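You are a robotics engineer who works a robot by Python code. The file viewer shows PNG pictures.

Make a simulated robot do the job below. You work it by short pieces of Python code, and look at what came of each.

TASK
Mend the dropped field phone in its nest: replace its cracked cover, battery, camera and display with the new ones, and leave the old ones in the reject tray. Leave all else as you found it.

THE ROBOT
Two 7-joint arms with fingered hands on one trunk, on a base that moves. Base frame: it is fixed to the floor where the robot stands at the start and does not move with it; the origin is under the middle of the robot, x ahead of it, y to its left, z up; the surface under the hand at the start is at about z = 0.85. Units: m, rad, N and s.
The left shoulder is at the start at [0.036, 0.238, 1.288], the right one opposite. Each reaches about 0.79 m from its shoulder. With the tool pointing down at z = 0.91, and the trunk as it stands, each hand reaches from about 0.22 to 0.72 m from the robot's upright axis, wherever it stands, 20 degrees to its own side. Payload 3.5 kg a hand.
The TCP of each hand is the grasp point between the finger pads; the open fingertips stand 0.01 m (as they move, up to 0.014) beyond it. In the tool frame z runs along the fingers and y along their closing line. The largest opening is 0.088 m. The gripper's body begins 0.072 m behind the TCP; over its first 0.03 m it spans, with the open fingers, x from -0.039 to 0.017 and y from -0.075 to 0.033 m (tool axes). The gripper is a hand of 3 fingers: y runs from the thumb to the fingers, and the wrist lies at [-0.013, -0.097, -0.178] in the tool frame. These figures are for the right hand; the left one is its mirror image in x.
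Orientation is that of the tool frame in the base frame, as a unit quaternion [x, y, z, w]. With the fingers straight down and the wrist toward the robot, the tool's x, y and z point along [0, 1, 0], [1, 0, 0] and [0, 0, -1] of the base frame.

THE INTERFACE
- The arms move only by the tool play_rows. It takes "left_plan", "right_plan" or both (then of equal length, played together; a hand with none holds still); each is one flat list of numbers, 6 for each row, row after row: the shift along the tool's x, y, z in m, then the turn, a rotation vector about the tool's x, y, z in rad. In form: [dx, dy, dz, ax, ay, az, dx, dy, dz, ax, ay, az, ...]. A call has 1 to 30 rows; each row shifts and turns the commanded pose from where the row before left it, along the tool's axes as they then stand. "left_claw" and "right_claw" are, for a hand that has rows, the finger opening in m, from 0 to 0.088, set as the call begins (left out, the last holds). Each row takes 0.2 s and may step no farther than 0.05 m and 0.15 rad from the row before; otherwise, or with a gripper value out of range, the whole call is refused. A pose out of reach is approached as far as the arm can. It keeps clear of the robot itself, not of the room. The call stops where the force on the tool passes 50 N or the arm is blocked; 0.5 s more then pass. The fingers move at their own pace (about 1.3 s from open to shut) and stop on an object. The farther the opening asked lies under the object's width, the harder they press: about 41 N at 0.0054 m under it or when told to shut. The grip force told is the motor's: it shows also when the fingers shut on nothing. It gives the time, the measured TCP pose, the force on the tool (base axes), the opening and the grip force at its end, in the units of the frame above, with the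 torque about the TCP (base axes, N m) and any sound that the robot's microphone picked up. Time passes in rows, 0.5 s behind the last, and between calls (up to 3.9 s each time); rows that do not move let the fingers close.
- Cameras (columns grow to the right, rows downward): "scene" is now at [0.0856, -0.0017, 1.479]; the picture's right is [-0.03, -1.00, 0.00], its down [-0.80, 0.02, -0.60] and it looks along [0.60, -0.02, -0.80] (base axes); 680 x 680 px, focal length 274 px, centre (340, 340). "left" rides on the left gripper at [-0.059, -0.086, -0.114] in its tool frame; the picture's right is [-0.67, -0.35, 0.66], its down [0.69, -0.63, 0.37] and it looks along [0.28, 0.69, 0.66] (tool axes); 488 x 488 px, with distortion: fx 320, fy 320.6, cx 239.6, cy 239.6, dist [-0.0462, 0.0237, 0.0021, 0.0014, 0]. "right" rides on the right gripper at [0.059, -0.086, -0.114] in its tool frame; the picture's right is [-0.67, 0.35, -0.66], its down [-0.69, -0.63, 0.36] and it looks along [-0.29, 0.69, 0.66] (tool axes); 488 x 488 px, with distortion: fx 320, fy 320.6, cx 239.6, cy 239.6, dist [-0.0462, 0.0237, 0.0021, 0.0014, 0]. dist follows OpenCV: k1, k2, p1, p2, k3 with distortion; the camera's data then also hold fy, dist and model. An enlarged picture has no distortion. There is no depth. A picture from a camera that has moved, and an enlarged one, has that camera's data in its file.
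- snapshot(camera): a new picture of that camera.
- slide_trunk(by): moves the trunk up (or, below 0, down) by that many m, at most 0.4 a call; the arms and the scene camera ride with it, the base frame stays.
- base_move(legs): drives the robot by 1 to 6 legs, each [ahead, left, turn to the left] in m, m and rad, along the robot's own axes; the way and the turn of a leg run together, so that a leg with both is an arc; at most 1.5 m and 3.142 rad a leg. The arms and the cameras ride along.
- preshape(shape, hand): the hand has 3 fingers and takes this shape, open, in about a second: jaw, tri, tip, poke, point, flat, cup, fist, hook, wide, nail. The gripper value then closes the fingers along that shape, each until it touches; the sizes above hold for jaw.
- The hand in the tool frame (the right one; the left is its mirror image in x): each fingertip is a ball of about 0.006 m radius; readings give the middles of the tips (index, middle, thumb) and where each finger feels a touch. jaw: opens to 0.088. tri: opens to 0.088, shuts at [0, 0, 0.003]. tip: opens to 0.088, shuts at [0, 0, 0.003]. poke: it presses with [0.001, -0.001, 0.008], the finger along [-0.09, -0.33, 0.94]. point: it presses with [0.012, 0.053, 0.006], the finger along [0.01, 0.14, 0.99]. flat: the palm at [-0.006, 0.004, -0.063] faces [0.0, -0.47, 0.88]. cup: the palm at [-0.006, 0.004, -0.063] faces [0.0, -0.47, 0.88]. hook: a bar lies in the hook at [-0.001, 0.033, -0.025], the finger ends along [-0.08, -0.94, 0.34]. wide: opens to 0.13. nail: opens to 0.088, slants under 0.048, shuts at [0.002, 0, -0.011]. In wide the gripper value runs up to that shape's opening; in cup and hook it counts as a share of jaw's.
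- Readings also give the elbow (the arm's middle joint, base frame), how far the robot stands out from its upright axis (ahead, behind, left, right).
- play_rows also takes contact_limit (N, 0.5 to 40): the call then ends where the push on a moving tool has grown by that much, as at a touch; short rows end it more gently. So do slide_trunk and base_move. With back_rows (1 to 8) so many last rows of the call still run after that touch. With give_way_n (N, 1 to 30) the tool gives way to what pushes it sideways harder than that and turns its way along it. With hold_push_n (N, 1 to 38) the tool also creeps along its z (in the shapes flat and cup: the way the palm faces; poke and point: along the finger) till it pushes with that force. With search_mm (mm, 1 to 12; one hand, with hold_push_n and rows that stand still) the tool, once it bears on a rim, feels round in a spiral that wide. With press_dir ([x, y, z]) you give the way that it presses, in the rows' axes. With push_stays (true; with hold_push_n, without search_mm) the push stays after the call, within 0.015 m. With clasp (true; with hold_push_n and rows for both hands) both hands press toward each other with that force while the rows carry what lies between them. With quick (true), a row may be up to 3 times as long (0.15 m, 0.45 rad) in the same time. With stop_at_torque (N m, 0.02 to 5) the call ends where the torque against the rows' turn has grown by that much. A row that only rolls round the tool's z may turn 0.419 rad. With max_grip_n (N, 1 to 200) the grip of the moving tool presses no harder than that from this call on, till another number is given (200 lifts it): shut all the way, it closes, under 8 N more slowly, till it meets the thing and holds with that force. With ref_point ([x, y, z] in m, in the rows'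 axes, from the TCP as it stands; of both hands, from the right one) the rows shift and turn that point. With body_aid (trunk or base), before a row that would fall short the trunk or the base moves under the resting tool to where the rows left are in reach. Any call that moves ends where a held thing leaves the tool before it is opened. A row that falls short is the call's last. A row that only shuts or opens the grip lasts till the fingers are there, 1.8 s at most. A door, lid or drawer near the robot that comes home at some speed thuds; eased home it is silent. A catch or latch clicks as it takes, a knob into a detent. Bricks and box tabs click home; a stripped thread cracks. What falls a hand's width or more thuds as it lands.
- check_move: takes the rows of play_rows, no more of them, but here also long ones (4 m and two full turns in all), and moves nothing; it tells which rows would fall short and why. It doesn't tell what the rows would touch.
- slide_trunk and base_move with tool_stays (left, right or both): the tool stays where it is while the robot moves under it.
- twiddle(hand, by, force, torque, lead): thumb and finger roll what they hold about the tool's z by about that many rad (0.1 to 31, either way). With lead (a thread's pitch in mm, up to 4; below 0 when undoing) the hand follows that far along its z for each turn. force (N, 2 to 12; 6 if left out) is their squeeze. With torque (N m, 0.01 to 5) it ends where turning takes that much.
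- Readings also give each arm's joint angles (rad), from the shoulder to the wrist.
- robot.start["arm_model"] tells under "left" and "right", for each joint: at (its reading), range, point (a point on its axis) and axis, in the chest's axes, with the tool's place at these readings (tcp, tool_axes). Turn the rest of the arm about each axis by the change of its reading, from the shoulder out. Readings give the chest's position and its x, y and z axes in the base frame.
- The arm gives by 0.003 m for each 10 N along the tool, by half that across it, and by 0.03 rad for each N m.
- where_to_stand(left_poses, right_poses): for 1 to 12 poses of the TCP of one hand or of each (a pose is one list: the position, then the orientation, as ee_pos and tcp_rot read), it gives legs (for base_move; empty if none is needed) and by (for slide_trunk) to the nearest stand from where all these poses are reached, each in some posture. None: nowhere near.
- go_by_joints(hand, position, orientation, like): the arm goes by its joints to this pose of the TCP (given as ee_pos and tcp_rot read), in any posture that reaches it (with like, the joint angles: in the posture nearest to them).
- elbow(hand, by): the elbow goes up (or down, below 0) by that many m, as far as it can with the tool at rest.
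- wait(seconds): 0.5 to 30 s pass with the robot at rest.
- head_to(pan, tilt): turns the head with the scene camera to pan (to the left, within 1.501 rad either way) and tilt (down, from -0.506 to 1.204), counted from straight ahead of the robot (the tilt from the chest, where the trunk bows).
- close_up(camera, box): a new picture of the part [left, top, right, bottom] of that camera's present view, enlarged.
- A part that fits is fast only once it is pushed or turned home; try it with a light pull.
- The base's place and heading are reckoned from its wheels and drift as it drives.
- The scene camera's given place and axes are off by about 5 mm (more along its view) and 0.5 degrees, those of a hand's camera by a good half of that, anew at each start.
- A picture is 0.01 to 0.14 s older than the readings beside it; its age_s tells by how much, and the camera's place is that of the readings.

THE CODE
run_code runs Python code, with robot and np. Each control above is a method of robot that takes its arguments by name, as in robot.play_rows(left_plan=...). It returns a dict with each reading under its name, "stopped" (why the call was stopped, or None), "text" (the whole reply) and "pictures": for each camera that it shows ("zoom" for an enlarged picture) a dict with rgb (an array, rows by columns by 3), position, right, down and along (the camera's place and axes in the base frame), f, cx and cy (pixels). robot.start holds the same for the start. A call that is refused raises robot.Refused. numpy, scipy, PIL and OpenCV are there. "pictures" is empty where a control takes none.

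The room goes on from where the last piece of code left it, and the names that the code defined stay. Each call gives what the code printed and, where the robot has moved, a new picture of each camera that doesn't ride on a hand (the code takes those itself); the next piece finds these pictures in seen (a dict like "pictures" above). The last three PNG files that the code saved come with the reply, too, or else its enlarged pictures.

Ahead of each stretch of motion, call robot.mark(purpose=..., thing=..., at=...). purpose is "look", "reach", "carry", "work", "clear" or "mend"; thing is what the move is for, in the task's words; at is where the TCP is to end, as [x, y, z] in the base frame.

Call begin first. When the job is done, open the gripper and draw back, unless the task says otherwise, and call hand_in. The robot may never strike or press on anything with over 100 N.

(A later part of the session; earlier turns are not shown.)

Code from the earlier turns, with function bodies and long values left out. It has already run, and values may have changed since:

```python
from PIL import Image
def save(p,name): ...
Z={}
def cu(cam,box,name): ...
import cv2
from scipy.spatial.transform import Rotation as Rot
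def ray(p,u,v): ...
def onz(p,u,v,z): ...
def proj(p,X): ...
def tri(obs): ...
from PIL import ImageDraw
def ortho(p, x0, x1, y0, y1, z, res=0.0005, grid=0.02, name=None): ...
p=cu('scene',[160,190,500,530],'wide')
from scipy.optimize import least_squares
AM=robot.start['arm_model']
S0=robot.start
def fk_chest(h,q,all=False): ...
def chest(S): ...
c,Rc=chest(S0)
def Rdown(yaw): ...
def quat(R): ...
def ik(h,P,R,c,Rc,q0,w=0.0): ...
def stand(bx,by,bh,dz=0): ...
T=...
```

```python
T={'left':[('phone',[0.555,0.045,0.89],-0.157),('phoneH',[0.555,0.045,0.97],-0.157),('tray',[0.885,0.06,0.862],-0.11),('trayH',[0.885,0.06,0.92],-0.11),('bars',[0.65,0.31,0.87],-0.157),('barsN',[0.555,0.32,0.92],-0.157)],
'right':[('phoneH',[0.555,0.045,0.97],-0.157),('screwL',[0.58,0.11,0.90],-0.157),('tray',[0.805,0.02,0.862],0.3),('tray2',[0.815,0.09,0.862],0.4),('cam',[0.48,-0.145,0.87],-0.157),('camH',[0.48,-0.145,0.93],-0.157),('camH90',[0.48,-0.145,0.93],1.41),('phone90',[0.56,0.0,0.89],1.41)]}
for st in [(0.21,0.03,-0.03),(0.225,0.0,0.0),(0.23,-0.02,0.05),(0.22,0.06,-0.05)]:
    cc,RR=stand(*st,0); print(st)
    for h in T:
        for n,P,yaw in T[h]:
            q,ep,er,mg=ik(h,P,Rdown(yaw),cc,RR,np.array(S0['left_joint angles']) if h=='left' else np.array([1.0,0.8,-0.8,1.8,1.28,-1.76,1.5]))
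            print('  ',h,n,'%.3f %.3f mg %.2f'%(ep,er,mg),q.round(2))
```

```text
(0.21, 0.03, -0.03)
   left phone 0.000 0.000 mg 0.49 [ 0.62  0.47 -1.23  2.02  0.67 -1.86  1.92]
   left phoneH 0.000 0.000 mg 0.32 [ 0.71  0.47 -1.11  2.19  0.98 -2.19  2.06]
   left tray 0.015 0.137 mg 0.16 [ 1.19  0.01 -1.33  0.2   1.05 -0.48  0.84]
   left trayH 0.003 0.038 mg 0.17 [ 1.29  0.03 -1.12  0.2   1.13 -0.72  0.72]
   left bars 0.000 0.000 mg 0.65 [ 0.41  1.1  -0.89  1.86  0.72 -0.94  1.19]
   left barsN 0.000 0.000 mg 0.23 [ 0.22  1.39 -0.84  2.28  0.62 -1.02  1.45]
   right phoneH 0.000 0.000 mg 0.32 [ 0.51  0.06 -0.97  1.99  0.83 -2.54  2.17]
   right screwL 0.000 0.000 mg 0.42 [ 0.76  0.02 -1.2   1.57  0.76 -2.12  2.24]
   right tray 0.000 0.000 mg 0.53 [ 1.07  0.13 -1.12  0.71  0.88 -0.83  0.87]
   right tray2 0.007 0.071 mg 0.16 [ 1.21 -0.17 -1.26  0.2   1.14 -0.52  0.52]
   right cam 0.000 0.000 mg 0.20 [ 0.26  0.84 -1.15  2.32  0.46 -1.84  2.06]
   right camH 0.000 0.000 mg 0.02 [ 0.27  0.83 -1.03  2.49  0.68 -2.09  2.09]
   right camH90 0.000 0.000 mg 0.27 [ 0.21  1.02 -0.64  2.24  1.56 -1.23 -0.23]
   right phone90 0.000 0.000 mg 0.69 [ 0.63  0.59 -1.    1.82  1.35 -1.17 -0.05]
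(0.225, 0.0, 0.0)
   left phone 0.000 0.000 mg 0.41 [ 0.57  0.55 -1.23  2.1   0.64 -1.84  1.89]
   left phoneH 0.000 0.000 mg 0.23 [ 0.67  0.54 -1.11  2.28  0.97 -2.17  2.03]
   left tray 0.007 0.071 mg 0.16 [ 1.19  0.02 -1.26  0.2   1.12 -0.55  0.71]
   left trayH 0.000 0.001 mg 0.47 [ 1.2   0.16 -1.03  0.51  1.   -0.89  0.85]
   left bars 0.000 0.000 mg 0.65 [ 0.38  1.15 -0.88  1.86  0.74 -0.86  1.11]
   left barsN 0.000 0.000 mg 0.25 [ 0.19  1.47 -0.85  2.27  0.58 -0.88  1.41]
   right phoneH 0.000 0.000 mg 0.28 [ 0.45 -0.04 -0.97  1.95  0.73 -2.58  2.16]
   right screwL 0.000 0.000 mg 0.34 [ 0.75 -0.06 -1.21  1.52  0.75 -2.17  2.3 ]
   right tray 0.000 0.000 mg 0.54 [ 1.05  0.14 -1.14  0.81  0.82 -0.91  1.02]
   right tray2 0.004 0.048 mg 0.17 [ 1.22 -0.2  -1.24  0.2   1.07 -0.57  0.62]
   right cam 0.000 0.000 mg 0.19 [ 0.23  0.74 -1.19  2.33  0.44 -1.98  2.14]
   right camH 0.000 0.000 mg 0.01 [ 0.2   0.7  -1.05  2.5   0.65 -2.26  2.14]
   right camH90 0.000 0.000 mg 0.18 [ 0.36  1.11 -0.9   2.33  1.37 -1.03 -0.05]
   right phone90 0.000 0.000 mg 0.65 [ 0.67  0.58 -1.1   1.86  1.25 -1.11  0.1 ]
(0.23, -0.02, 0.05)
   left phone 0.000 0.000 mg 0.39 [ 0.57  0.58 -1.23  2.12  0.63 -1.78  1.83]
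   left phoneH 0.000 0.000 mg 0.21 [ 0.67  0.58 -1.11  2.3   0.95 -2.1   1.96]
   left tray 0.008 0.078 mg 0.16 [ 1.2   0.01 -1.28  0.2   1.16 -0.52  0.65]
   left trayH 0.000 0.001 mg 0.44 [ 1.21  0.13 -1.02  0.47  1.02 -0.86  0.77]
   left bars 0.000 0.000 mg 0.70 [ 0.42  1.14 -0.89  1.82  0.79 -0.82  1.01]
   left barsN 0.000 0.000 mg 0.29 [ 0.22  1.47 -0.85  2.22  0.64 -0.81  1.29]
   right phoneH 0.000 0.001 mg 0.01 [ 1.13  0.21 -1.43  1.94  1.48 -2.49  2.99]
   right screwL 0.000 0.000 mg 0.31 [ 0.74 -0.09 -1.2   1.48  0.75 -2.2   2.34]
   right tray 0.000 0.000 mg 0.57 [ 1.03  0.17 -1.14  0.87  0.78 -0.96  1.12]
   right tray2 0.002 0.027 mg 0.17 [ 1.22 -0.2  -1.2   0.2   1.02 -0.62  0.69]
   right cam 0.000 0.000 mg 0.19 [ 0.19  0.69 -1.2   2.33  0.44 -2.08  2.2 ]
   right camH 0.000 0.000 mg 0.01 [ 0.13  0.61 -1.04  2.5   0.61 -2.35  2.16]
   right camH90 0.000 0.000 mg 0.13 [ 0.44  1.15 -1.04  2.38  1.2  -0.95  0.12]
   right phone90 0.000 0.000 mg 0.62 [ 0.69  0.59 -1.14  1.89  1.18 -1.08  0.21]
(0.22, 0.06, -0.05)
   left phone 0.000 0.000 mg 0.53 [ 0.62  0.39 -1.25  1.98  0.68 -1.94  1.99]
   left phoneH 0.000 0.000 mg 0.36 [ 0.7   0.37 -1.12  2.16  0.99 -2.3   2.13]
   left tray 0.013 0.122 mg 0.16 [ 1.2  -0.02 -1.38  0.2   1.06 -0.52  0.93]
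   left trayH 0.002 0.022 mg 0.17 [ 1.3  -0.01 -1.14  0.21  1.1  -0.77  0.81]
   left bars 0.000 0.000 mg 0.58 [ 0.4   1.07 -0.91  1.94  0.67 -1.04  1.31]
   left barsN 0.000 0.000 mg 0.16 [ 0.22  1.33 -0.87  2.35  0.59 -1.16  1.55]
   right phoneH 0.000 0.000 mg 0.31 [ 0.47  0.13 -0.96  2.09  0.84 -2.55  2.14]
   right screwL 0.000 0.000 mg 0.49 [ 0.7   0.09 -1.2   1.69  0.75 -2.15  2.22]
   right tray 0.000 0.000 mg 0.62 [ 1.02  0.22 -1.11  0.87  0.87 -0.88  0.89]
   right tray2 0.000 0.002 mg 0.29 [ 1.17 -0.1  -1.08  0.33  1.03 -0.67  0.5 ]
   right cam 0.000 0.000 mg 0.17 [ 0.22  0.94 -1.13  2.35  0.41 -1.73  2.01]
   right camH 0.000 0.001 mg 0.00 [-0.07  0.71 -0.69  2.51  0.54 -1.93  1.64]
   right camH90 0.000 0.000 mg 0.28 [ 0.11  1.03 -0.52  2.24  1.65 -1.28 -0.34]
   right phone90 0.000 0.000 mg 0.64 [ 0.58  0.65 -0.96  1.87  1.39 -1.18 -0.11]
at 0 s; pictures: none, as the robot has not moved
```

```python
a=cu('scene',[200,400,470,670],'body0')
robot.mark(purpose='look',thing='field phone in its nest',at=[0.555,0.045,0.9])
r=robot.head_to(pan=0.08,tilt=1.1)
print(r['text'])
b=cu('scene',[230,330,500,600],'body1')
print(a['position'],b['position'])
for u,v in [(100,354),(552,408),(340,383)]: print(onz(seen['scene'],u,v,0.85))
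```

```text
time_s: 1.1
left_ee_pos: [0.5419, 0.1623, 1.0759]
left_tcp_rot: [0.707, 0.707, -0.002, -0.002]
left_wrist_force: [-0.3, -0.3, 0.7]
left_ft_torque: [0.0, -0.03, -0.02]
left_grip_width: 0.0878
left_gripper_force: 0.0
left_shape: jaw
left_fingertips: [[-0.0047, 0.0486, 0.0022], [0.0093, 0.0499, 0.0025], [-0.0002, -0.0504, 0.0003]]
left_joint angles: [1.004, 0.812, -0.801, 1.789, 1.279, -1.761, 1.532]
left_elbow: [0.2752, 0.3982, 1.1935]
right_ee_pos: [0.4333, -0.2241, 1.0971]
right_tcp_rot: [0.707, 0.707, -0.001, 0.0]
right_wrist_force: [-0.3, -0.1, -1.5]
right_ft_torque: [-0.01, 0.05, 0.0]
right_grip_width: 0.0877
right_gripper_force: 0.1
right_shape: jaw
right_fingertips: [[0.0046, 0.0493, 0.002], [-0.0086, 0.0493, 0.0031], [-0.0005, -0.0503, 0.0005]]
right_joint angles: [0.562, -0.164, 0.265, 2.257, 1.072, -2.847, 1.044]
right_elbow: [0.1929, -0.1814, 1.0326]
trunk travel left (down, up): [-0.354, 0.1]
robot x, y, heading: [0.0027, 0.0008, -0.003]
stands out: [0.606, 0.23, 0.473, 0.309]
chest position: [-0.0185, 0.0006, 1.2803]
chest axes: [[0.9995, 0.0, -0.0307], [0.0, 1.0, -0.0005], [0.0307, 0.0005, 0.9995]]
head pan, tilt: [0.079, 1.098]
[ 0.0856 -0.0017  1.479 ] [0.072  0.0057 1.4651]
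[0.5272 0.6461 0.85  ]
[ 0.3355 -0.5236  0.85  ]
[ 0.4183 -0.0127  0.85  ]
at 1 s; pictures: scene, body0.png, body1.png
```

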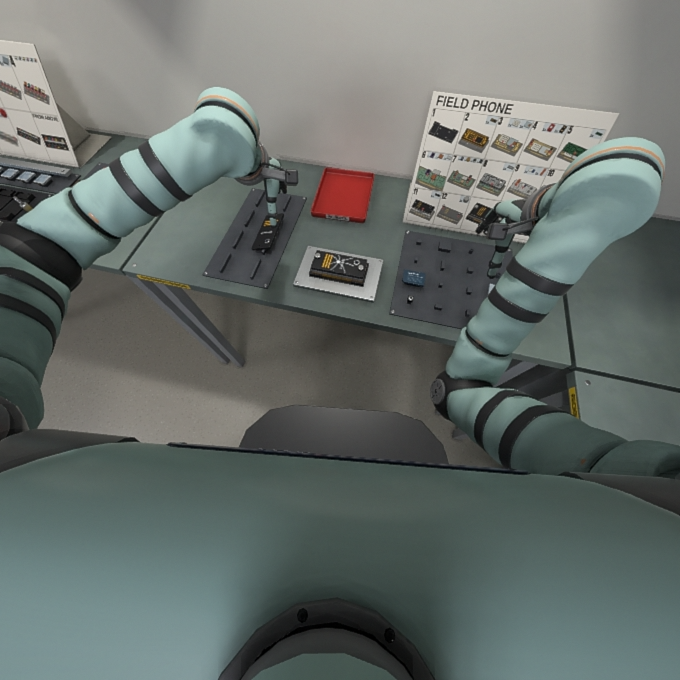

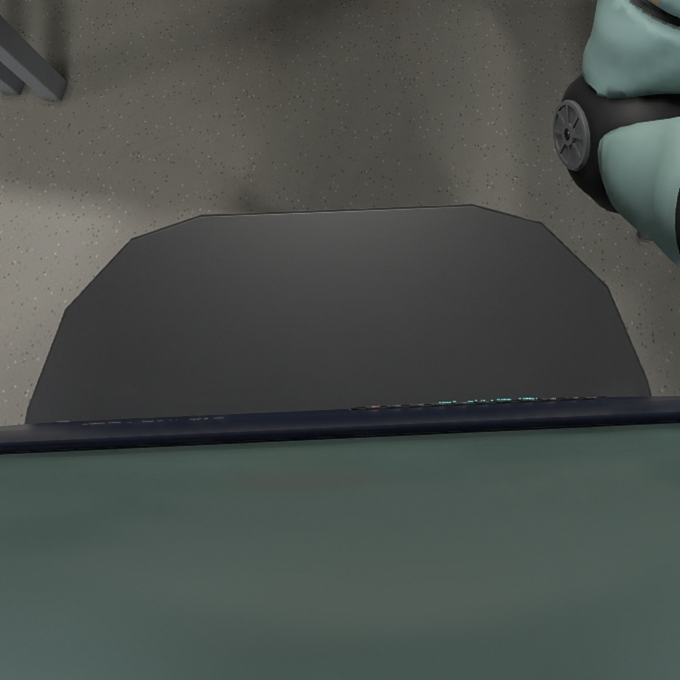

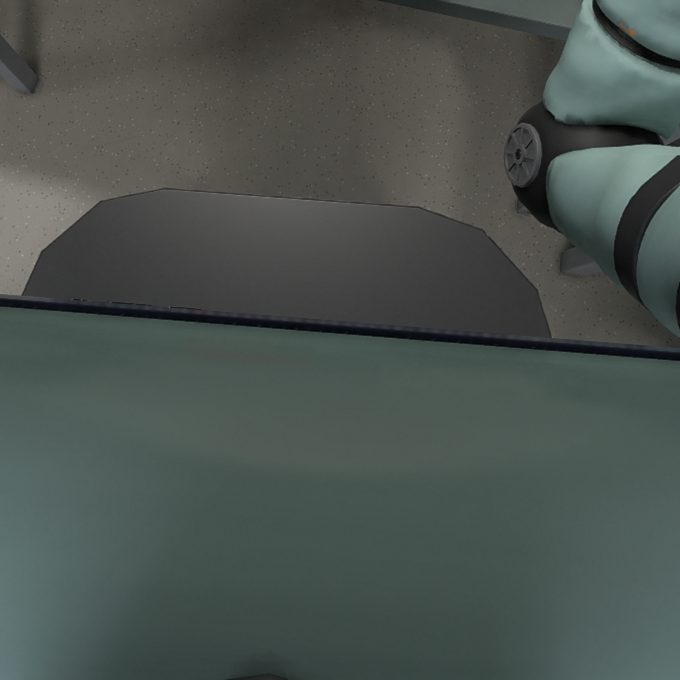

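```python
for (u0,v0),(u1,v1) in [((202,215),(165,188)),((471,204.5),(418,206.5)),((132,239),(101,201)),((542,223),(484,230)),((66,309),(41,251)),((608,287),(538,289))]:
    print(tri([(Z['body0'],u0,v0),(Z['body1'],u1,v1)]))
print(tri([(Z['body0'],59,101),(Z['body1'],29,94)]))
for u,v in [(123,268),(570,366),(340,315)]: print(onz(seen['scene'],u,v,0.85))
```

```text
(array([0.1555, 0.0804, 1.0468]), [0.5, 0.5])
(array([ 0.1553, -0.0703,  1.0524]), [0.2, 0.2])
(array([0.1445, 0.1169, 1.0494]), [0.4, 0.4])
(array([ 0.1451, -0.1084,  1.0516]), [0.0, 0.0])
(array([0.1132, 0.1445, 1.0538]), [0.5, 0.5])
(array([ 0.1138, -0.1335,  1.0624]), [0.3, 0.3])
(array([0.5145, 0.558 , 0.1079]), [2.4, 2.4])
[0.54   0.6623 0.85  ]
[ 0.3363 -0.5197  0.85  ]
[0.4337 0.0353 0.85  ]
at 1 s; pictures: none, as the robot has not moved
```

```python
print({k:r[k] for k in ['left_ee_pos','left_tcp_rot','right_fingertips']})
def pose(S,h): return np.array(S[h+'_ee_pos'],float),Rot.from_quat(S[h+'_tcp_rot']).as_matrix()
def draw_balls(p,S,h,name,rad=0.006):
    P,R=pose(S,h); im=Image.fromarray(np.asarray(p['rgb']).astype(np.uint8)); d=ImageDraw.Draw(im)
    for t in S[h+'_fingertips']:
        X=P+R@np.array(t); v=X-p['position']; D=np.linalg.norm(v); v/=D
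        a=np.cross(v,[0,0,1.]);a/=np.linalg.norm(a);b=np.cross(v,a)
        pts=proj(p,[X+rad*(a*np.cos(s)+b*np.sin(s)) for s in np.linspace(0,2*np.pi,40)])
        d.line([tuple(x) for x in pts],fill=(255,0,0))
    im.save(name); return im
ims=[]
for h,boxes in [('right',[[225,195,305,275],[140,360,220,440]]),('left',[[183,195,263,275],[268,360,348,440]])]:
    for i,bx in enumerate(boxes):
        p=robot.close_up(camera=h,box=bx)['pictures']['zoom']; Z[f'tip_{h}{i}']=p
        p2=dict(p); p2['rgb']=(255*(np.asarray(p['rgb'])/255.)**0.6).astype(np.uint8)
        ims.append(draw_balls(p2,r,h,'t.png'))
W=Image.new('RGB',(976,976))
for i,im in enumerate(ims): W.paste(im,((i%2)*488,(i//2)*488))
W.save('tips.png')
S_pre=r
```

```text
{'left_ee_pos': [0.5419, 0.1623, 1.0759], 'left_tcp_rot': [0.707, 0.707, -0.002, -0.002], 'right_fingertips': [[0.0046, 0.0493, 0.002], [-0.0086, 0.0493, 0.0031], [-0.0005, -0.0503, 0.0005]]}
at 1 s; pictures: t.png, tips.png
```

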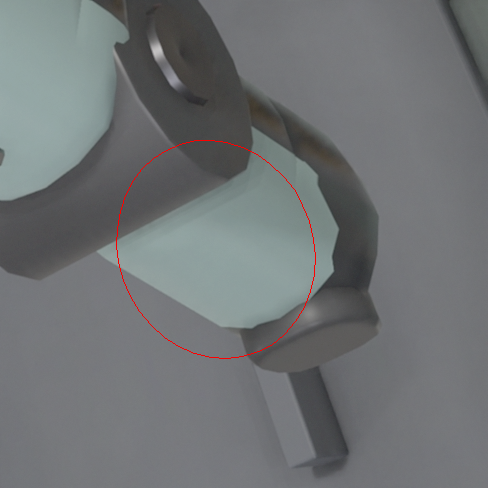

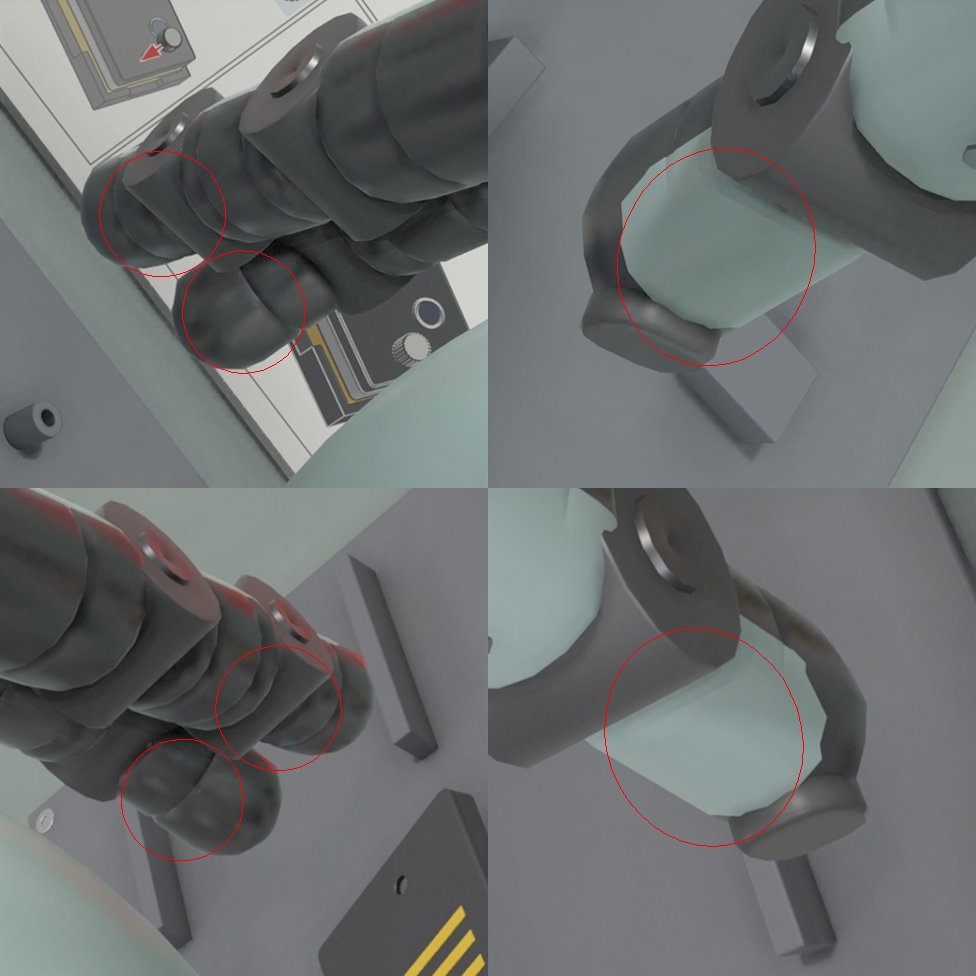

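```python
robot.mark(purpose='reach',thing='field phone in its nest',at=[0.635,-0.215,1.097])
r=robot.base_move(legs=[[0.212,0.035,-0.057]])
print(r['text'])
S=r
for c_ in ['left','right']:
    p=robot.snapshot(camera=c_)['pictures'][c_]; Z[c_+'1']=p; save(p,c_+'1.png')
```

```text
time_s: 3.4
left_ee_pos: [0.7711, 0.1571, 1.0751]
left_tcp_rot: [0.728, 0.686, -0.001, -0.002]
left_wrist_force: [0.5, -0.3, 0.1]
left_ft_torque: [-0.05, -0.01, -0.01]
left_grip_width: 0.0878
left_gripper_force: 0.0
left_shape: jaw
left_fingertips: [[-0.0047, 0.0486, 0.0022], [0.0093, 0.0499, 0.0025], [-0.0002, -0.0504, 0.0003]]
left_joint angles: [1.004, 0.812, -0.801, 1.787, 1.279, -1.759, 1.531]
left_elbow: [0.5157, 0.4089, 1.1928]
right_ee_pos: [0.6388, -0.2242, 1.0951]
right_tcp_rot: [0.729, 0.685, -0.002, 0.0]
right_wrist_force: [-0.4, 0.1, 0.2]
right_ft_torque: [0.04, -0.02, -0.01]
right_grip_width: 0.0878
right_gripper_force: 0.0
right_shape: jaw
right_fingertips: [[0.0046, 0.0493, 0.002], [-0.0086, 0.0493, 0.0031], [-0.0005, -0.0503, 0.0005]]
right_joint angles: [0.562, -0.162, 0.265, 2.255, 1.072, -2.845, 1.044]
right_elbow: [0.403, -0.1638, 1.0337]
trunk travel left (down, up): [-0.354, 0.1]
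robot x, y, heading: [0.2195, 0.0273, -0.057]
stands out: [0.608, 0.259, 0.474, 0.309]
chest position: [0.2031, 0.0297, 1.2799]
chest axes: [[0.9976, -0.0604, -0.0328], [0.0604, 0.9982, -0.0005], [0.0328, -0.0015, 0.9995]]
head pan, tilt: [0.079, 1.098]
at 3 s; pictures: scene, left1.png, right1.png
```

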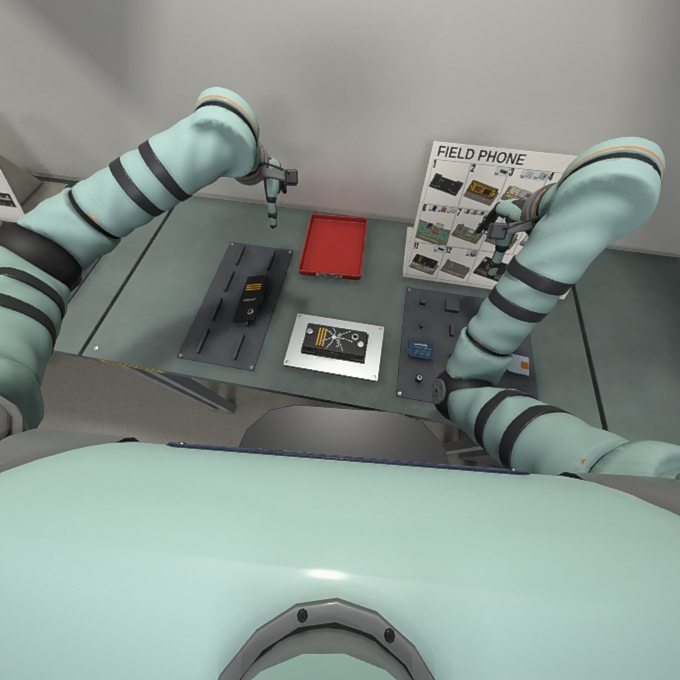

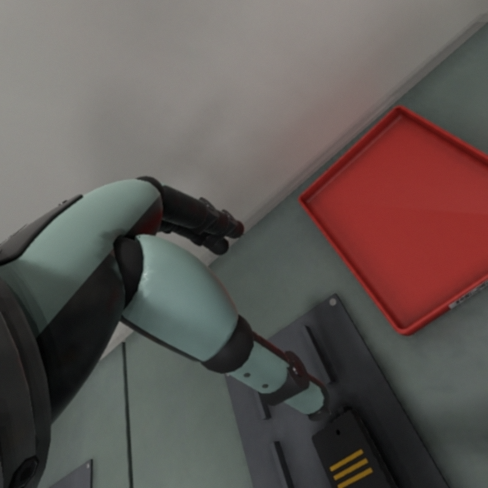

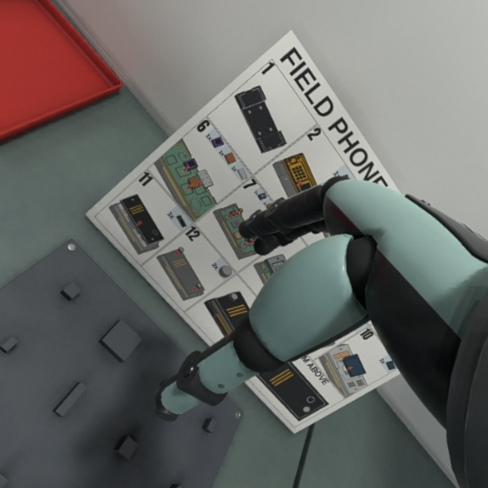

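```python
cu('scene',[278,292,391,405],'phone_b')
cu('scene',[172,235,312,375],'leftmat_b')
cu('right',[250,310,410,440],'r_poster_b')
```

```text
at 3 s; pictures: phone_b.png, leftmat_b.png, r_poster_b.png
```

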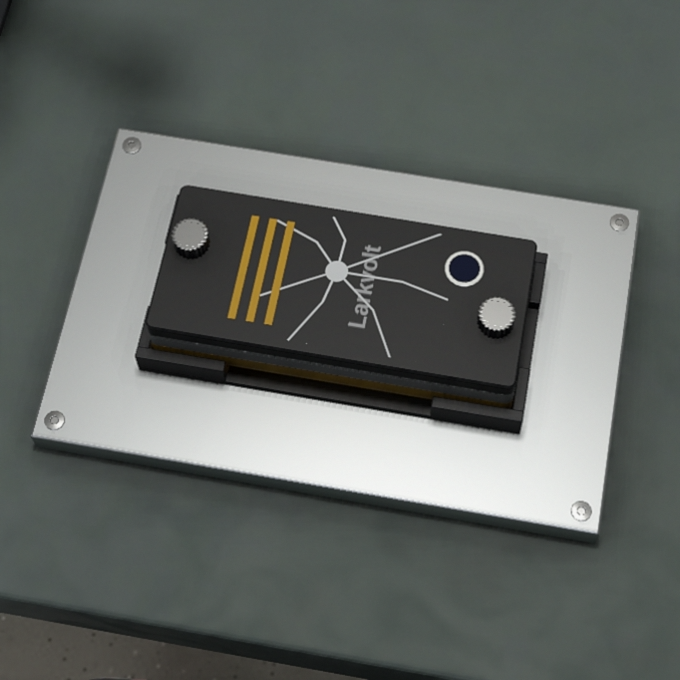

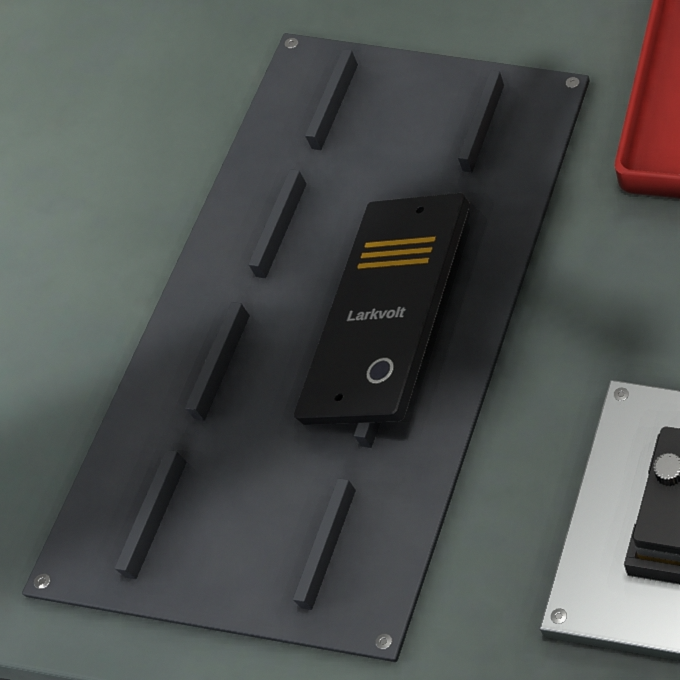

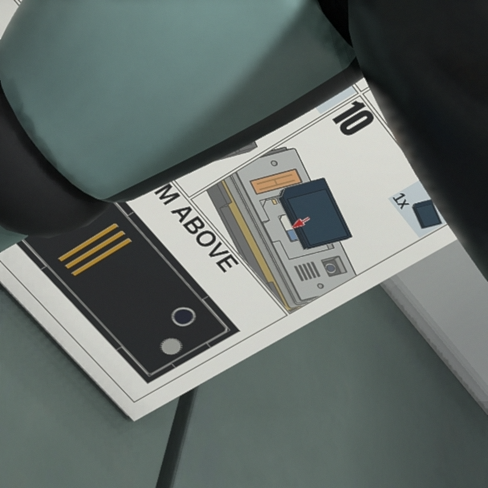

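```python
cu('scene',[490,335,550,395],'disp_b')
cu('scene',[385,283,500,398],'rightmat_b')
cu('scene',[278,190,391,303],'tray_b')
```

```text
at 3 s; pictures: disp_b.png, rightmat_b.png, tray_b.png
```

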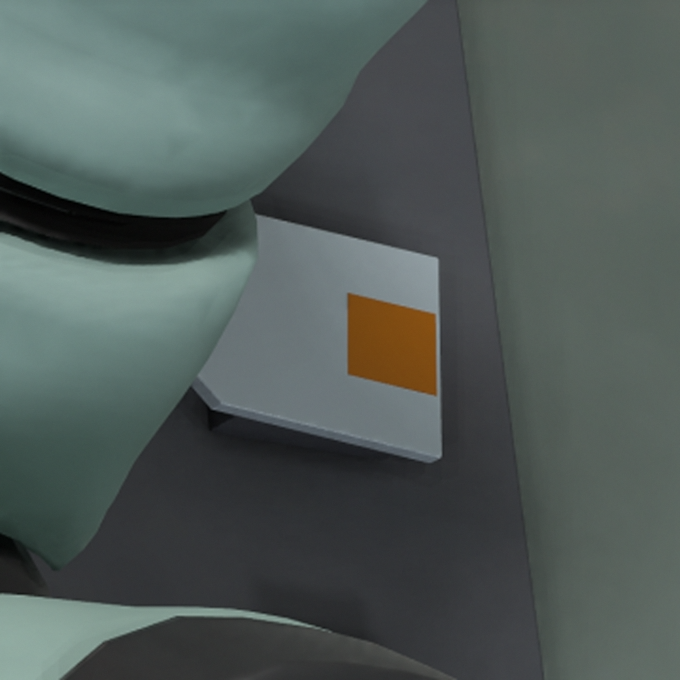

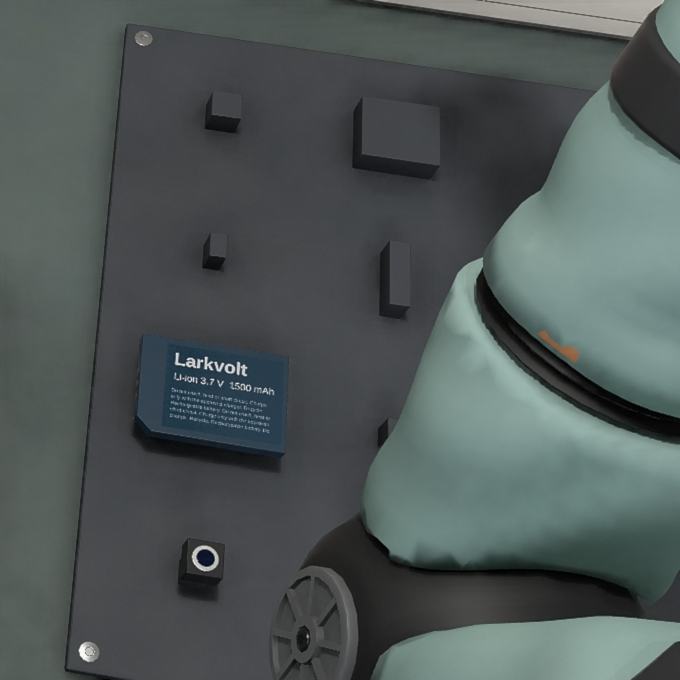

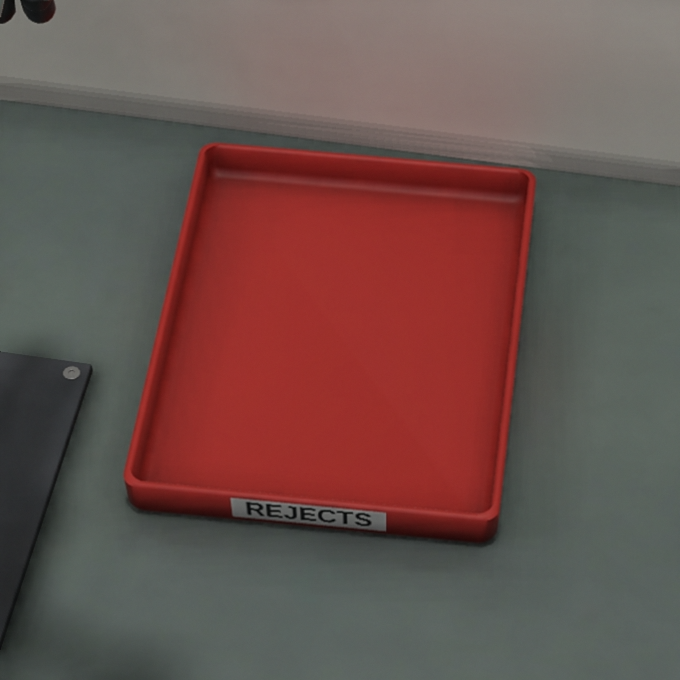

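```python
from scipy.ndimage import map_coordinates, gaussian_filter
def gray(p): return np.asarray(p['rgb']).astype(float).mean(2)
def fit_circle(p,u,v,r0,r1,sign=0,sig=0.8,n=72):
    g=gaussian_filter(gray(p),sig)
    for it in range(2):
        pts=[];rr=np.arange(r0,r1,0.25)
        for a in np.linspace(0,2*np.pi,n,endpoint=False):
            pr=map_coordinates(g,[v+rr*np.sin(a),u+rr*np.cos(a)],order=1,mode='nearest'); d=np.gradient(pr)
            d=np.abs(d) if sign==0 else d*sign
            k=np.argmax(d); pts.append([u+rr[k]*np.cos(a),v+rr[k]*np.sin(a)])
        pts=np.array(pts,np.float32); keep=np.ones(n,bool)
        for j in range(5):
            e=cv2.fitEllipse(pts[keep]); (cx,cy),(A,B),ang=e; t=np.radians(ang)
            q=(pts-[cx,cy])@np.array([[np.cos(t),-np.sin(t)],[np.sin(t),np.cos(t)]])
            res=np.abs(np.hypot(q[:,0]/(A/2),q[:,1]/(B/2))-1)
            keep=res<=max(np.percentile(res,70),0.02)
        u,v=cx,cy
    return u,v,e
def crops(items,name,half=30,sc=4,cols=6,gamma=0.7):
    n=len(items); rows=(n+cols-1)//cols; s=2*half*sc
    W=Image.new('RGB',(min(n,cols)*s,rows*s))
    for i,it in enumerate(items):
        p,u,v,lab=it[:4]; e=it[4] if len(it)>4 else None
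        M=np.array([[sc,0,s/2-u*sc],[0,sc,s/2-v*sc]],float)
        im=cv2.warpAffine(np.asarray(p['rgb']).astype(np.uint8),M,(s,s),flags=cv2.INTER_CUBIC)
        im=(255*(im/255.)**gamma).astype(np.uint8)
        if e is not None: cv2.ellipse(im,((s/2+(e[0][0]-u)*sc,s/2+(e[0][1]-v)*sc),(e[1][0]*sc,e[1][1]*sc),e[2]),(0,255,0),1)
        im=Image.fromarray(im); d=ImageDraw.Draw(im)
        d.line([(s/2-6,s/2),(s/2+6,s/2)],fill=(255,0,0)); d.line([(s/2,s/2-6),(s/2,s/2+6)],fill=(255,0,0)); d.text((3,3),lab,fill=(255,255,0))
        W.paste(im,((i%cols)*s,(i//cols)*s))
    W.save(name)
OBS=[] # (picname, cam, epoch, point, u, v)
def addobs(pic,cam,ep,lst,show=None):
    items=[]
    for it in lst:
        n,u,v=it[:3]; e=None
        if len(it)>3: u,v,e=fit_circle(Z[pic],u,v,*it[3:])
        OBS[:]=[o for o in OBS if not(o[0]==pic and o[3]==n)]
        OBS.append((pic,cam,ep,n,float(u),float(v))); items.append((Z[pic],u,v,pic+':'+n,e))
    return items
I=[]
I+=addobs('phone','scene',0,[('pFL',162,215,4,11),('pFR',570,256,4,11),('pNL',96,416,4,11),('pNR',543,467,4,11),('sL',209,254.5),('sR',463,301.5),('lensO',437,275,11,21,-1),('crack',331,281,5,13,-1)])
I+=addobs('phone_b','scene',1,[('pFL',132,146,5,13),('pFR',619,222,5,13),('pNL',54,420,5,13),('pNR',581,511,5,13),('sL',189.5,235.5),('sR',497.5,313.5),('lensO',464,268,14,24,-1),('crack',336,271,6,15,-1)])
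I+=addobs('l_phone','left',0,[('pFL',212,211,4,11),('pNL',355,443,6,14),('sL',327,229),('crack',473,160,7,17,-1)])
I+=addobs('leftmat','scene',0,[('lFR',531,200,3,9,-1),('lNL',66,577,3,11,-1),('lNR',363,610,3,11,-1),('lensN',365,401,7,15,-1),('pFL',570,417,3,9),('pNL',515,582,3,9)])
I+=addobs('leftmat_b','scene',1,[('lFR',572,82,3,10,-1),('lFL',291,43,3,10,-1),('lNL',42,581,4,11,-1),('lNR',384,641,4,11,-1),('lensN',380,370,9,18,-1),('hN1',420,210),('hN2',338.5,397)])
I+=addobs('l_cover','left',0,[('lensN',248,331,11,27,-1),('hN1',153,121),('hN2',231,400)])
I+=addobs('rightmat','scene',0,[('rFL',79,56,3,10,-1),('rFR',636,107,3,10,-1),('rNL',48,505,4,12,-1),('camN',140,417,8,15,-1)])
I+=addobs('rightmat_b','scene',1,[('rFL',144,38,4,12,-1),('rNL',89,651,5,14,-1),('camN',205,557,10,18,-1)])
I+=addobs('r_mat','right',0,[('rFL',330,31,3,9,-1),('camN',62,257,9,16,-1),('pFR',115,14,4,10)])
for nm,cam,bx in [('r1a','right',[32,206,112,286]),('r1b','right',[180,375,260,455]),('l1a','left',[293,262,373,342]),('l1b','left',[305,400,385,480])]:
    Z[nm]=robot.close_up(camera=cam,box=bx)['pictures']['zoom']
crops(I,'c.png',half=25,sc=3,cols=8)
W=Image.new('RGB',(976,976))
for i,n in enumerate(['r1a','r1b','l1a','l1b']): W.paste(Image.fromarray(Z[n]['rgb']),((i%2)*488,(i//2)*488))
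W.save('w.png')
```

```text
at 3 s; pictures: c.png, w.png
```

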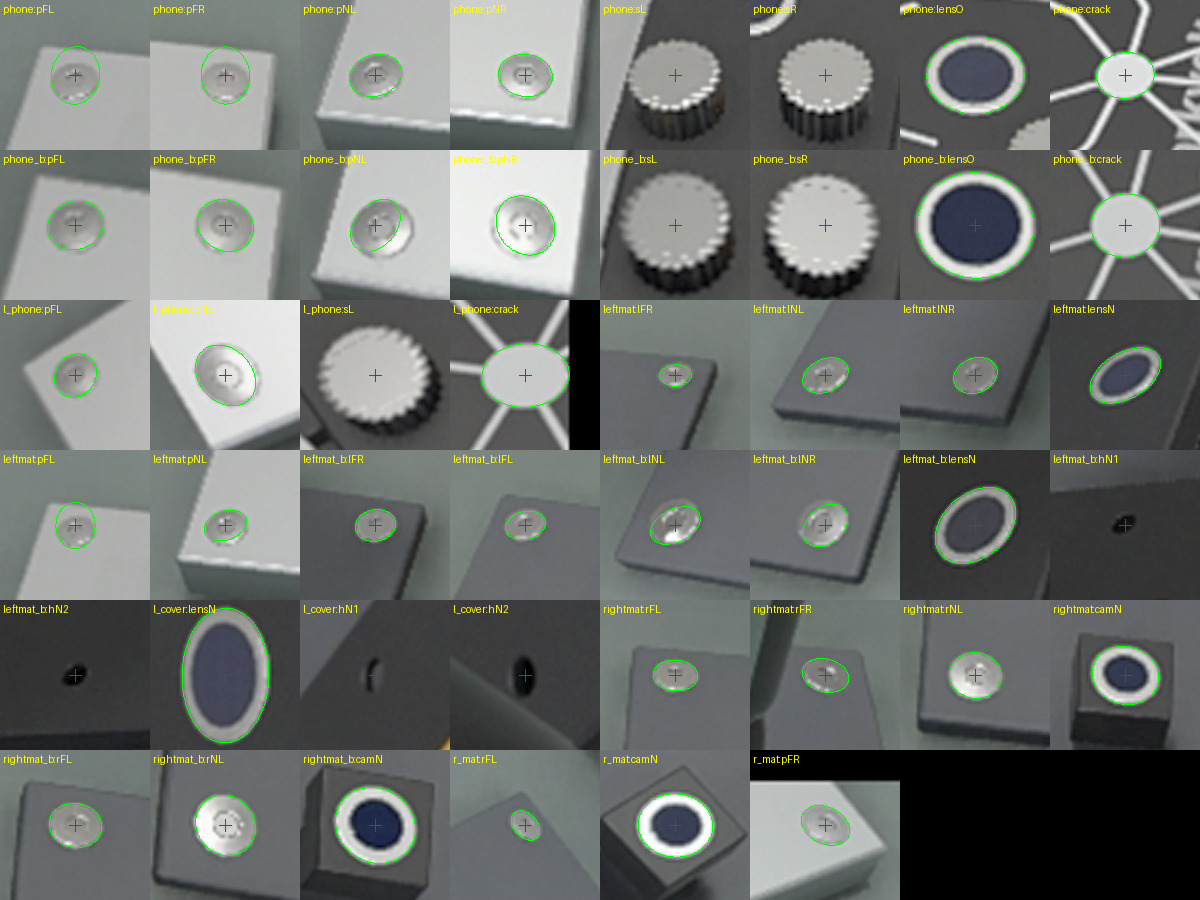

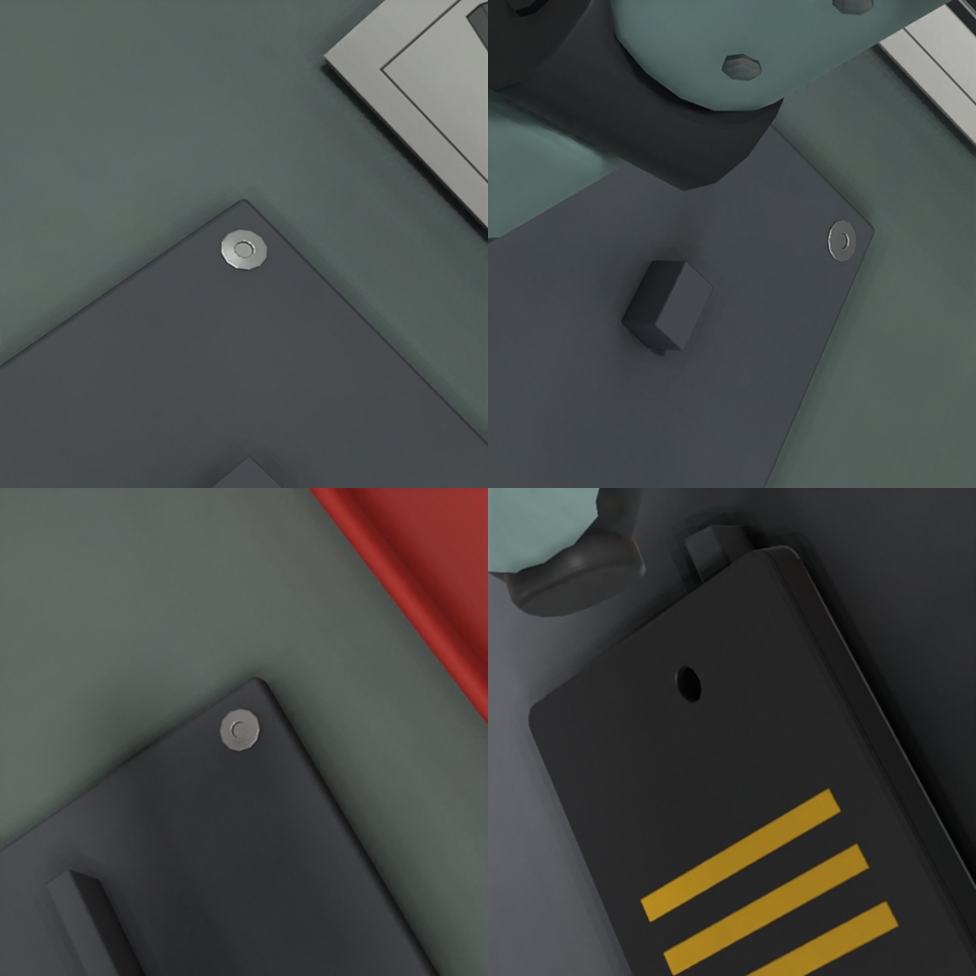

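```python
addobs('phone','scene',0,[('pFL',162,215.3),('pFR',570,256.3)])
addobs('phone_b','scene',1,[('pNL',54.5,420.3),('pNR',581,511.3)])
addobs('leftmat','scene',0,[('pFL',570,417),('pNL',515.3,582.5)])
addobs('r1a','right',1,[('rFL',244,249,15,30,-1)]); addobs('r1b','right',1,[('rFR',842-488,241)])
addobs('l1a','left',1,[('lFR',239,730-488,14,27,-1)]); addobs('l1b','left',1,[('hN1',689-488,684-488)])
# tool-point observations: (pic, cam, hand, state, toolpoint, u, v)
TOBS=[('tip_right0','right','right',S_pre,'mid',235,307),('tip_left0','left','left',S_pre,'mid',220,794-488),
      ('tip_right1','right','right',S_pre,'nail',648-488,345),('tip_left1','left','left',S_pre,'nail',804-488,834-488),
      ('s_cover','scene','left',S0,'nail',333,317),('rightmat','scene','right',S0,'nail',557,288)]
TP0={'mid':(np.array([-0.009,0.0496,0.003]),0.001),'nail':(np.array([0,-0.0505,0.007]),0.003)}
CAL={k:np.zeros(6) for k in ['scene','left','right']}; EP0=np.zeros(3); PTS={}
def corr(p,cam,cal=None):
    cal=CAL[cam] if cal is None else cal
    Rm=np.stack([p['right'],p['down'],p['along']],1); U,_,Vt=np.linalg.svd(Rm); Rm=U@Vt
    R2=Rm@Rot.from_rotvec(cal[:3]).as_matrix(); q=dict(p)
    q['position']=np.array(p['position'])+Rm@cal[3:]; q['right'],q['down'],q['along']=R2.T
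    return q
PRI=[] # extra priors: functions of pts -> residuals
def ba(verbose=True):
    global EP0,TPS
    names=sorted({o[3] for o in OBS}); cams=['scene','left','right']; tn=list(TP0)
    for n in names:
        if n not in PTS:
            ob=[(corr(Z[o[0]],o[1]),o[4],o[5]) for o in OBS if o[3]==n]
            try:
                X=tri(ob)[0] if len(ob)>1 else None
            except Exception: X=None
            if X is None or not 0.8<X[2]<1.0: X=onz(*ob[0],0.86)
            PTS[n]=X
    x0=np.r_[np.concatenate([CAL[k] for k in cams]),EP0,np.concatenate([TP0[k][0] for k in tn]),np.concatenate([PTS[n] for n in names])]
    pics=sorted({(o[0],o[1],o[2]) for o in OBS})
    grp={k:[o for o in OBS if o[:3]==k] for k in pics}
    def unpack(x):
        cal={k:x[6*i:6*i+6] for i,k in enumerate(cams)}; e=x[18:21]; tp={k:x[21+3*i:24+3*i] for i,k in enumerate(tn)}
        b=21+3*len(tn); return cal,e,tp,{n:x[b+3*i:b+3*i+3] for i,n in enumerate(names)}
    def f(x,rep=False):
        cal,e,tp,pts=unpack(x); res=[]
        Re=Rot.from_euler('z',e[2]).as_matrix()
        for k in pics:
            p=corr(Z[k[0]],k[1],cal[k[1]]); X=np.array([pts[o[3]] for o in grp[k]])
            if k[2]==0: X=(X-[0.6,0,0])@Re.T+[0.6+e[0],e[1],0]
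            d=proj(p,X)-np.array([o[4:6] for o in grp[k]]); D=np.linalg.norm(X-p['position'],axis=1)[:,None]
            mm=d/p['f']*D; sg=np.sqrt((0.7/p['f']*D)**2+0.00025**2)
            res.append((mm/sg).ravel())
            if rep: print(k[0],{o[3]:tuple((m*1000).round(1)) for o,m in zip(grp[k],mm) if np.abs(m).max()>rep})
        for pic,cam,h,St,n,u,v in TOBS:
            P,R=pose(St,h); t=tp[n]*([-1,1,1] if h=='left' else [1,1,1]); X=P+R@t; p=corr(Z[pic],cam,cal[cam])
            mm=(proj(p,X)[0]-[u,v])/p['f']*np.linalg.norm(X-p['position']); res.append(mm/0.0006)
            if rep: print(pic,n,(mm*1000).round(1))
        for k in cams:
            s=1 if k=='scene' else 0.6
            res.append(cal[k]/(s*np.array([0.006,0.006,0.006,0.0035,0.0035,0.006])))
        res.append(e/[0.006,0.006,0.01])
        for k in tn: res.append((tp[k]-TP0[k][0])/TP0[k][1])
        for n in names: res.append([(pts[n][2]-0.87)/0.3])
        for g in PRI: res.append(np.atleast_1d(g(pts)))
        return np.concatenate(res)
    s=least_squares(f,x0,loss='soft_l1',f_scale=2.0,x_scale=0.001,max_nfev=30)
    cal,EP0,TPS,pts=unpack(s.x); CAL.update(cal); PTS.update(pts)
    if verbose:
        f(s.x,rep=0.0005); cov=np.linalg.inv(s.jac.T@s.jac); sd=np.sqrt(np.diag(cov))
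        for i,k in enumerate(cams): print(k,CAL[k],sd[6*i:6*i+6])
        print('ep',EP0,TPS); b=21+3*len(tn)
        for i,n in enumerate(names): print(n,PTS[n],(sd[b+3*i:b+3*i+3]*1000).round(1))
def samez(ns,s=0.0002): return lambda P: np.array([P[n][2]-P[ns[0]][2] for n in ns[1:] if n in P])/s
PRI[:]=[samez(['pFL','pFR','pNL','pNR']),samez(['lFL','lFR','lNL','lNR','rFL','rFR','rNL']),samez(['sL','sR'],0.0004),samez(['lensO','crack'],0.0004)]
ba()
```

```text
l1a {}
l1b {}
l_cover {}
l_phone {}
leftmat {}
leftmat_b {}
phone {'pFL': (np.float64(0.2), np.float64(-0.5))}
phone_b {}
r1a {}
r1b {}
r_mat {'rFL': (np.float64(0.3), np.float64(0.5))}
rightmat {}
rightmat_b {}
tip_right0 mid [ 0.2 -0.1]
tip_left0 mid [0.1 0.1]
tip_right1 nail [-0.2  0. ]
tip_left1 nail [-0.1 -0.2]
s_cover nail [-0.1  0.8]
rightmat nail [ 0.1 -0.7]
scene [0.0016 0.0014 0.0047 0.0042 0.0029 0.0079] [0.0022 0.0023 0.0013 0.0015 0.0018 0.0015]
left [-0.0037 -0.0037  0.     -0.0021  0.0001  0.002 ] [0.0029 0.0026 0.002  0.0009 0.0009 0.0021]
right [-0.0048  0.0038  0.0001  0.     -0.0002  0.0016] [0.0024 0.0025 0.0019 0.0009 0.0009 0.002 ]
ep [ 0.0008  0.0008 -0.0005] {'mid': array([-0.0088,  0.0494,  0.0033]), 'nail': array([-0.0013, -0.055 ,  0.0042])}
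camN [ 0.4813 -0.1476  0.8717] [1.3 0.9 2.9]
crack [0.5693 0.044  0.8905] [1.5 0.5 2.7]
hN1 [0.7529 0.2499 0.8669] [2.  1.3 2.6]
hN2 [0.6365 0.2769 0.8623] [4.  3.4 6.9]
lFL [0.8901 0.3521 0.8499] [2.7 2.  2.7]
lFR [0.8612 0.1792 0.8499] [2.5 1.2 2.8]
lNL [0.5376 0.411  0.8499] [1.6 2.1 2.8]
lNR [0.5086 0.2377 0.8499] [1.4 1.3 2.8]
lensN [0.6472 0.2544 0.8717] [2.3 1.7 3.5]
lensO [ 0.571  -0.0047  0.8905] [1.6 0.5 2.7]
pFL [0.6434 0.1325 0.857 ] [1.8 0.8 2.8]
pFR [ 0.6091 -0.0702  0.857 ] [1.7 0.6 2.8]
pNL [0.5201 0.1531 0.857 ] [1.3 0.9 2.8]
pNR [ 0.4859 -0.0497  0.857 ] [1.3 0.6 2.8]
rFL [ 0.7331 -0.1536  0.8499] [2.1 0.8 2.7]
rFR [ 0.6835 -0.445   0.8499] [2.  2.1 2.7]
rNL [ 0.451  -0.106   0.8499] [1.3 0.7 2.8]
sL [0.5797 0.0998 0.8988] [1.6 0.7 2.7]
sR [ 0.5484 -0.0164  0.8988] [1.6 0.5 2.7]
at 3 s; pictures: none, as the robot has not moved
```

```python
from scipy.spatial.transform import Slerp
YAW=-0.166
EX=np.array([np.cos(YAW),np.sin(YAW),0]);EY=np.array([-np.sin(YAW),np.cos(YAW),0]);EZ=np.array([0,0,1.])
ST={'S':S}
def cur(h): return pose(ST['S'],h)
def brief(r,hs=('left','right')):
    print('t',r.get('time_s'),'stopped:',r.get('stopped'))
    for h in hs:
        P,R=pose(r,h); yaw=np.arctan2(R[1,1],R[0,1]); 
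        print(h,P,'yaw %.3f'%yaw,'zax',R[:,2].round(3),'F',r[h+'_wrist_force'],'T',r[h+'_ft_torque'],'w',r[h+'_grip_width'],'gf',r[h+'_gripper_force'],'q',np.round(r[h+'_joint angles'],2),'tips',r[h+'_fingertips'])
    known=('time_s','left_','right_','trunk travel','robot x','stands out','chest','head pan')
    for l in r['text'].split('\n'):
        if not l.startswith(known) or 'touch' in l or 'mean' in l: print('  |',l)
def upd(r,hs=('left','right'),quiet=False):
    ST['S']=r
    if not quiet: brief(r,hs)
    return r
def dense(P0,R0,wps,blend=0.03):
    # wps: list of (P,R); rounded polyline sampled densely
    Ps=[np.array(P0,float)]+[np.array(w[0],float) for w in wps]; Rs=[R0]+[w[1] for w in wps]
    L=[max(np.linalg.norm(Ps[i+1]-Ps[i]),Rot.from_matrix(Rs[i].T@Rs[i+1]).magnitude()/3.0,1e-6) for i in range(len(wps))]
    s=np.r_[0,np.cumsum(L)]; sl=Slerp(s,Rot.from_matrix(Rs)); Pa=np.array(Ps)
    def lin(t): return np.array([np.interp(t,s,Pa[:,k]) for k in range(3)])
    def at(t):
        t=min(max(t,0),s[-1]); P=lin(t); R=sl(t)
        for i in range(1,len(s)-1):
            b=min(blend,0.49*L[i-1],0.49*L[i])
            if abs(t-s[i])<b:
                u=(t-s[i]+b)/(2*b); P=(1-u)**2*lin(s[i]-b)+2*u*(1-u)*Pa[i]+u*u*lin(s[i]+b)
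        return P,R.as_matrix()
    return at,s[-1]
def profile(L,v,v0,v1,a):
    d=[];x=0;k=0
    while x<L-1e-9:
        st=min(v,v0+a*k,np.sqrt(v1*v1+2*a*max(L-x-v1,0))*0.8+0.2*v1); x+=st; d.append(x); k+=1
    return np.array(d)*L/d[-1]
def mkrows(P0,R0,wps,v=0.04,v0=0.008,v1=0.005,a=0.01,blend=0.03,n=None):
    at,L=dense(P0,R0,wps,blend); ts=profile(L,v,v0,v1,a)
    if n is not None: ts=np.interp(np.arange(1,n+1)/n,np.arange(len(ts)+1)/len(ts),np.r_[0,ts])
    rows=[];P,R=np.array(P0,float),R0
    for t in ts:
        P2,R2=at(t); rows.append(np.r_[R.T@(P2-P),Rot.from_matrix(R.T@R2).as_rotvec()]); P,R=P2,R2
    return np.array(rows)
def flat(rows): return [float(x) for x in np.array(rows).ravel()]
def go(h,wps,claw=None,check=False,pad=0,quiet=False,prof={},**kw):
    rows=mkrows(*cur(h),wps,**prof)
    if pad: rows=np.vstack([rows,np.zeros((pad,6))])
    if check:
        t=robot.check_move(**{h+'_plan':flat(rows)})['text']; print(len(rows),t); return
    a={h+'_plan':flat(rows)}
    if claw is not None: a[h+'_claw']=claw
    return upd(robot.play_rows(**a,**kw),(h,),quiet)
def go2(wl,wr,lclaw=None,rclaw=None,check=False,profl={},profr={},**kw):
    a=mkrows(*cur('left'),wl,**profl); b=mkrows(*cur('right'),wr,**profr); n=max(len(a),len(b))
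    a=mkrows(*cur('left'),wl,n=n,**profl); b=mkrows(*cur('right'),wr,n=n,**profr)
    A={'left_plan':flat(a),'right_plan':flat(b)}
    if check: print(n,robot.check_move(**A)['text']); return
    if lclaw is not None: A['left_claw']=lclaw
    if rclaw is not None: A['right_claw']=rclaw
    return upd(robot.play_rows(**A,**kw))
def C(name):
    cam=PICCAM.get(name,'scene'); return corr(Z[name],cam)
PICCAM={o[0]:o[1] for o in OBS}
for u,v in [(433,122),(601,240)]: print(onz(C('rightmat'),u,v,0.863))
cc,RR=chest(S)
H1=np.array([0.5484,-0.0164,0.945])
for yaw in [0.0,0.3,0.6]:
  for q0 in [np.array(S['right_joint angles']),np.array([0.6,0.4,-1.1,2,0.9,-1.8,1.5])]:
    q,ep,er,mg=ik('right',H1,Rdown(yaw),cc,RR,q0); print(yaw,q.round(2),ep,mg,'elbow',cc+RR@fk_chest('right',q,True)[2][3])
go('right',[(H1,Rdown(0.4))],check=True)
```

```text
[ 0.6649 -0.3269  0.863 ]
[ 0.5831 -0.389   0.863 ]
0.0 [ 0.18  0.09 -0.8   2.16  0.44 -2.12  1.44] 7.88262488259276e-06 0.3574193352601047 elbow [ 0.29   -0.2218  0.9838]
0.0 [ 0.4   0.29 -0.96  2.17  0.7  -2.23  1.82] 3.5913410667405308e-06 0.34730152303972606 elbow [ 0.3546 -0.2755  1.0111]
0.3 [ 0.14  0.13 -0.71  2.19  0.54 -1.94  1.04] 8.651366911604205e-06 0.3222146110025408 elbow [ 0.2817 -0.2341  0.9829]
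0.3 [ 0.55  0.49 -1.05  2.21  0.78 -1.91  1.61] 1.441994042388067e-06 0.304381909801394 elbow [ 0.3904 -0.3258  1.048 ]
0.6 [ 0.1   0.09 -0.58  2.18  0.72 -1.87  0.62] 9.212029538634487e-06 0.32863886694278754 elbow [ 0.2715 -0.2256  0.9808]
0.6 [ 0.62  0.61 -1.07  2.21  0.85 -1.6   1.26] 2.031510181997774e-06 0.3044728604280009 elbow [ 0.4039 -0.3557  1.075 ]
11 every row is in reach
right fingertips at the last pose, as now bent (base frame): [[0.589, 0.008, 0.946], [0.595, -0.004, 0.945], [0.5, -0.035, 0.947]]
at 3 s; pictures: scene
```

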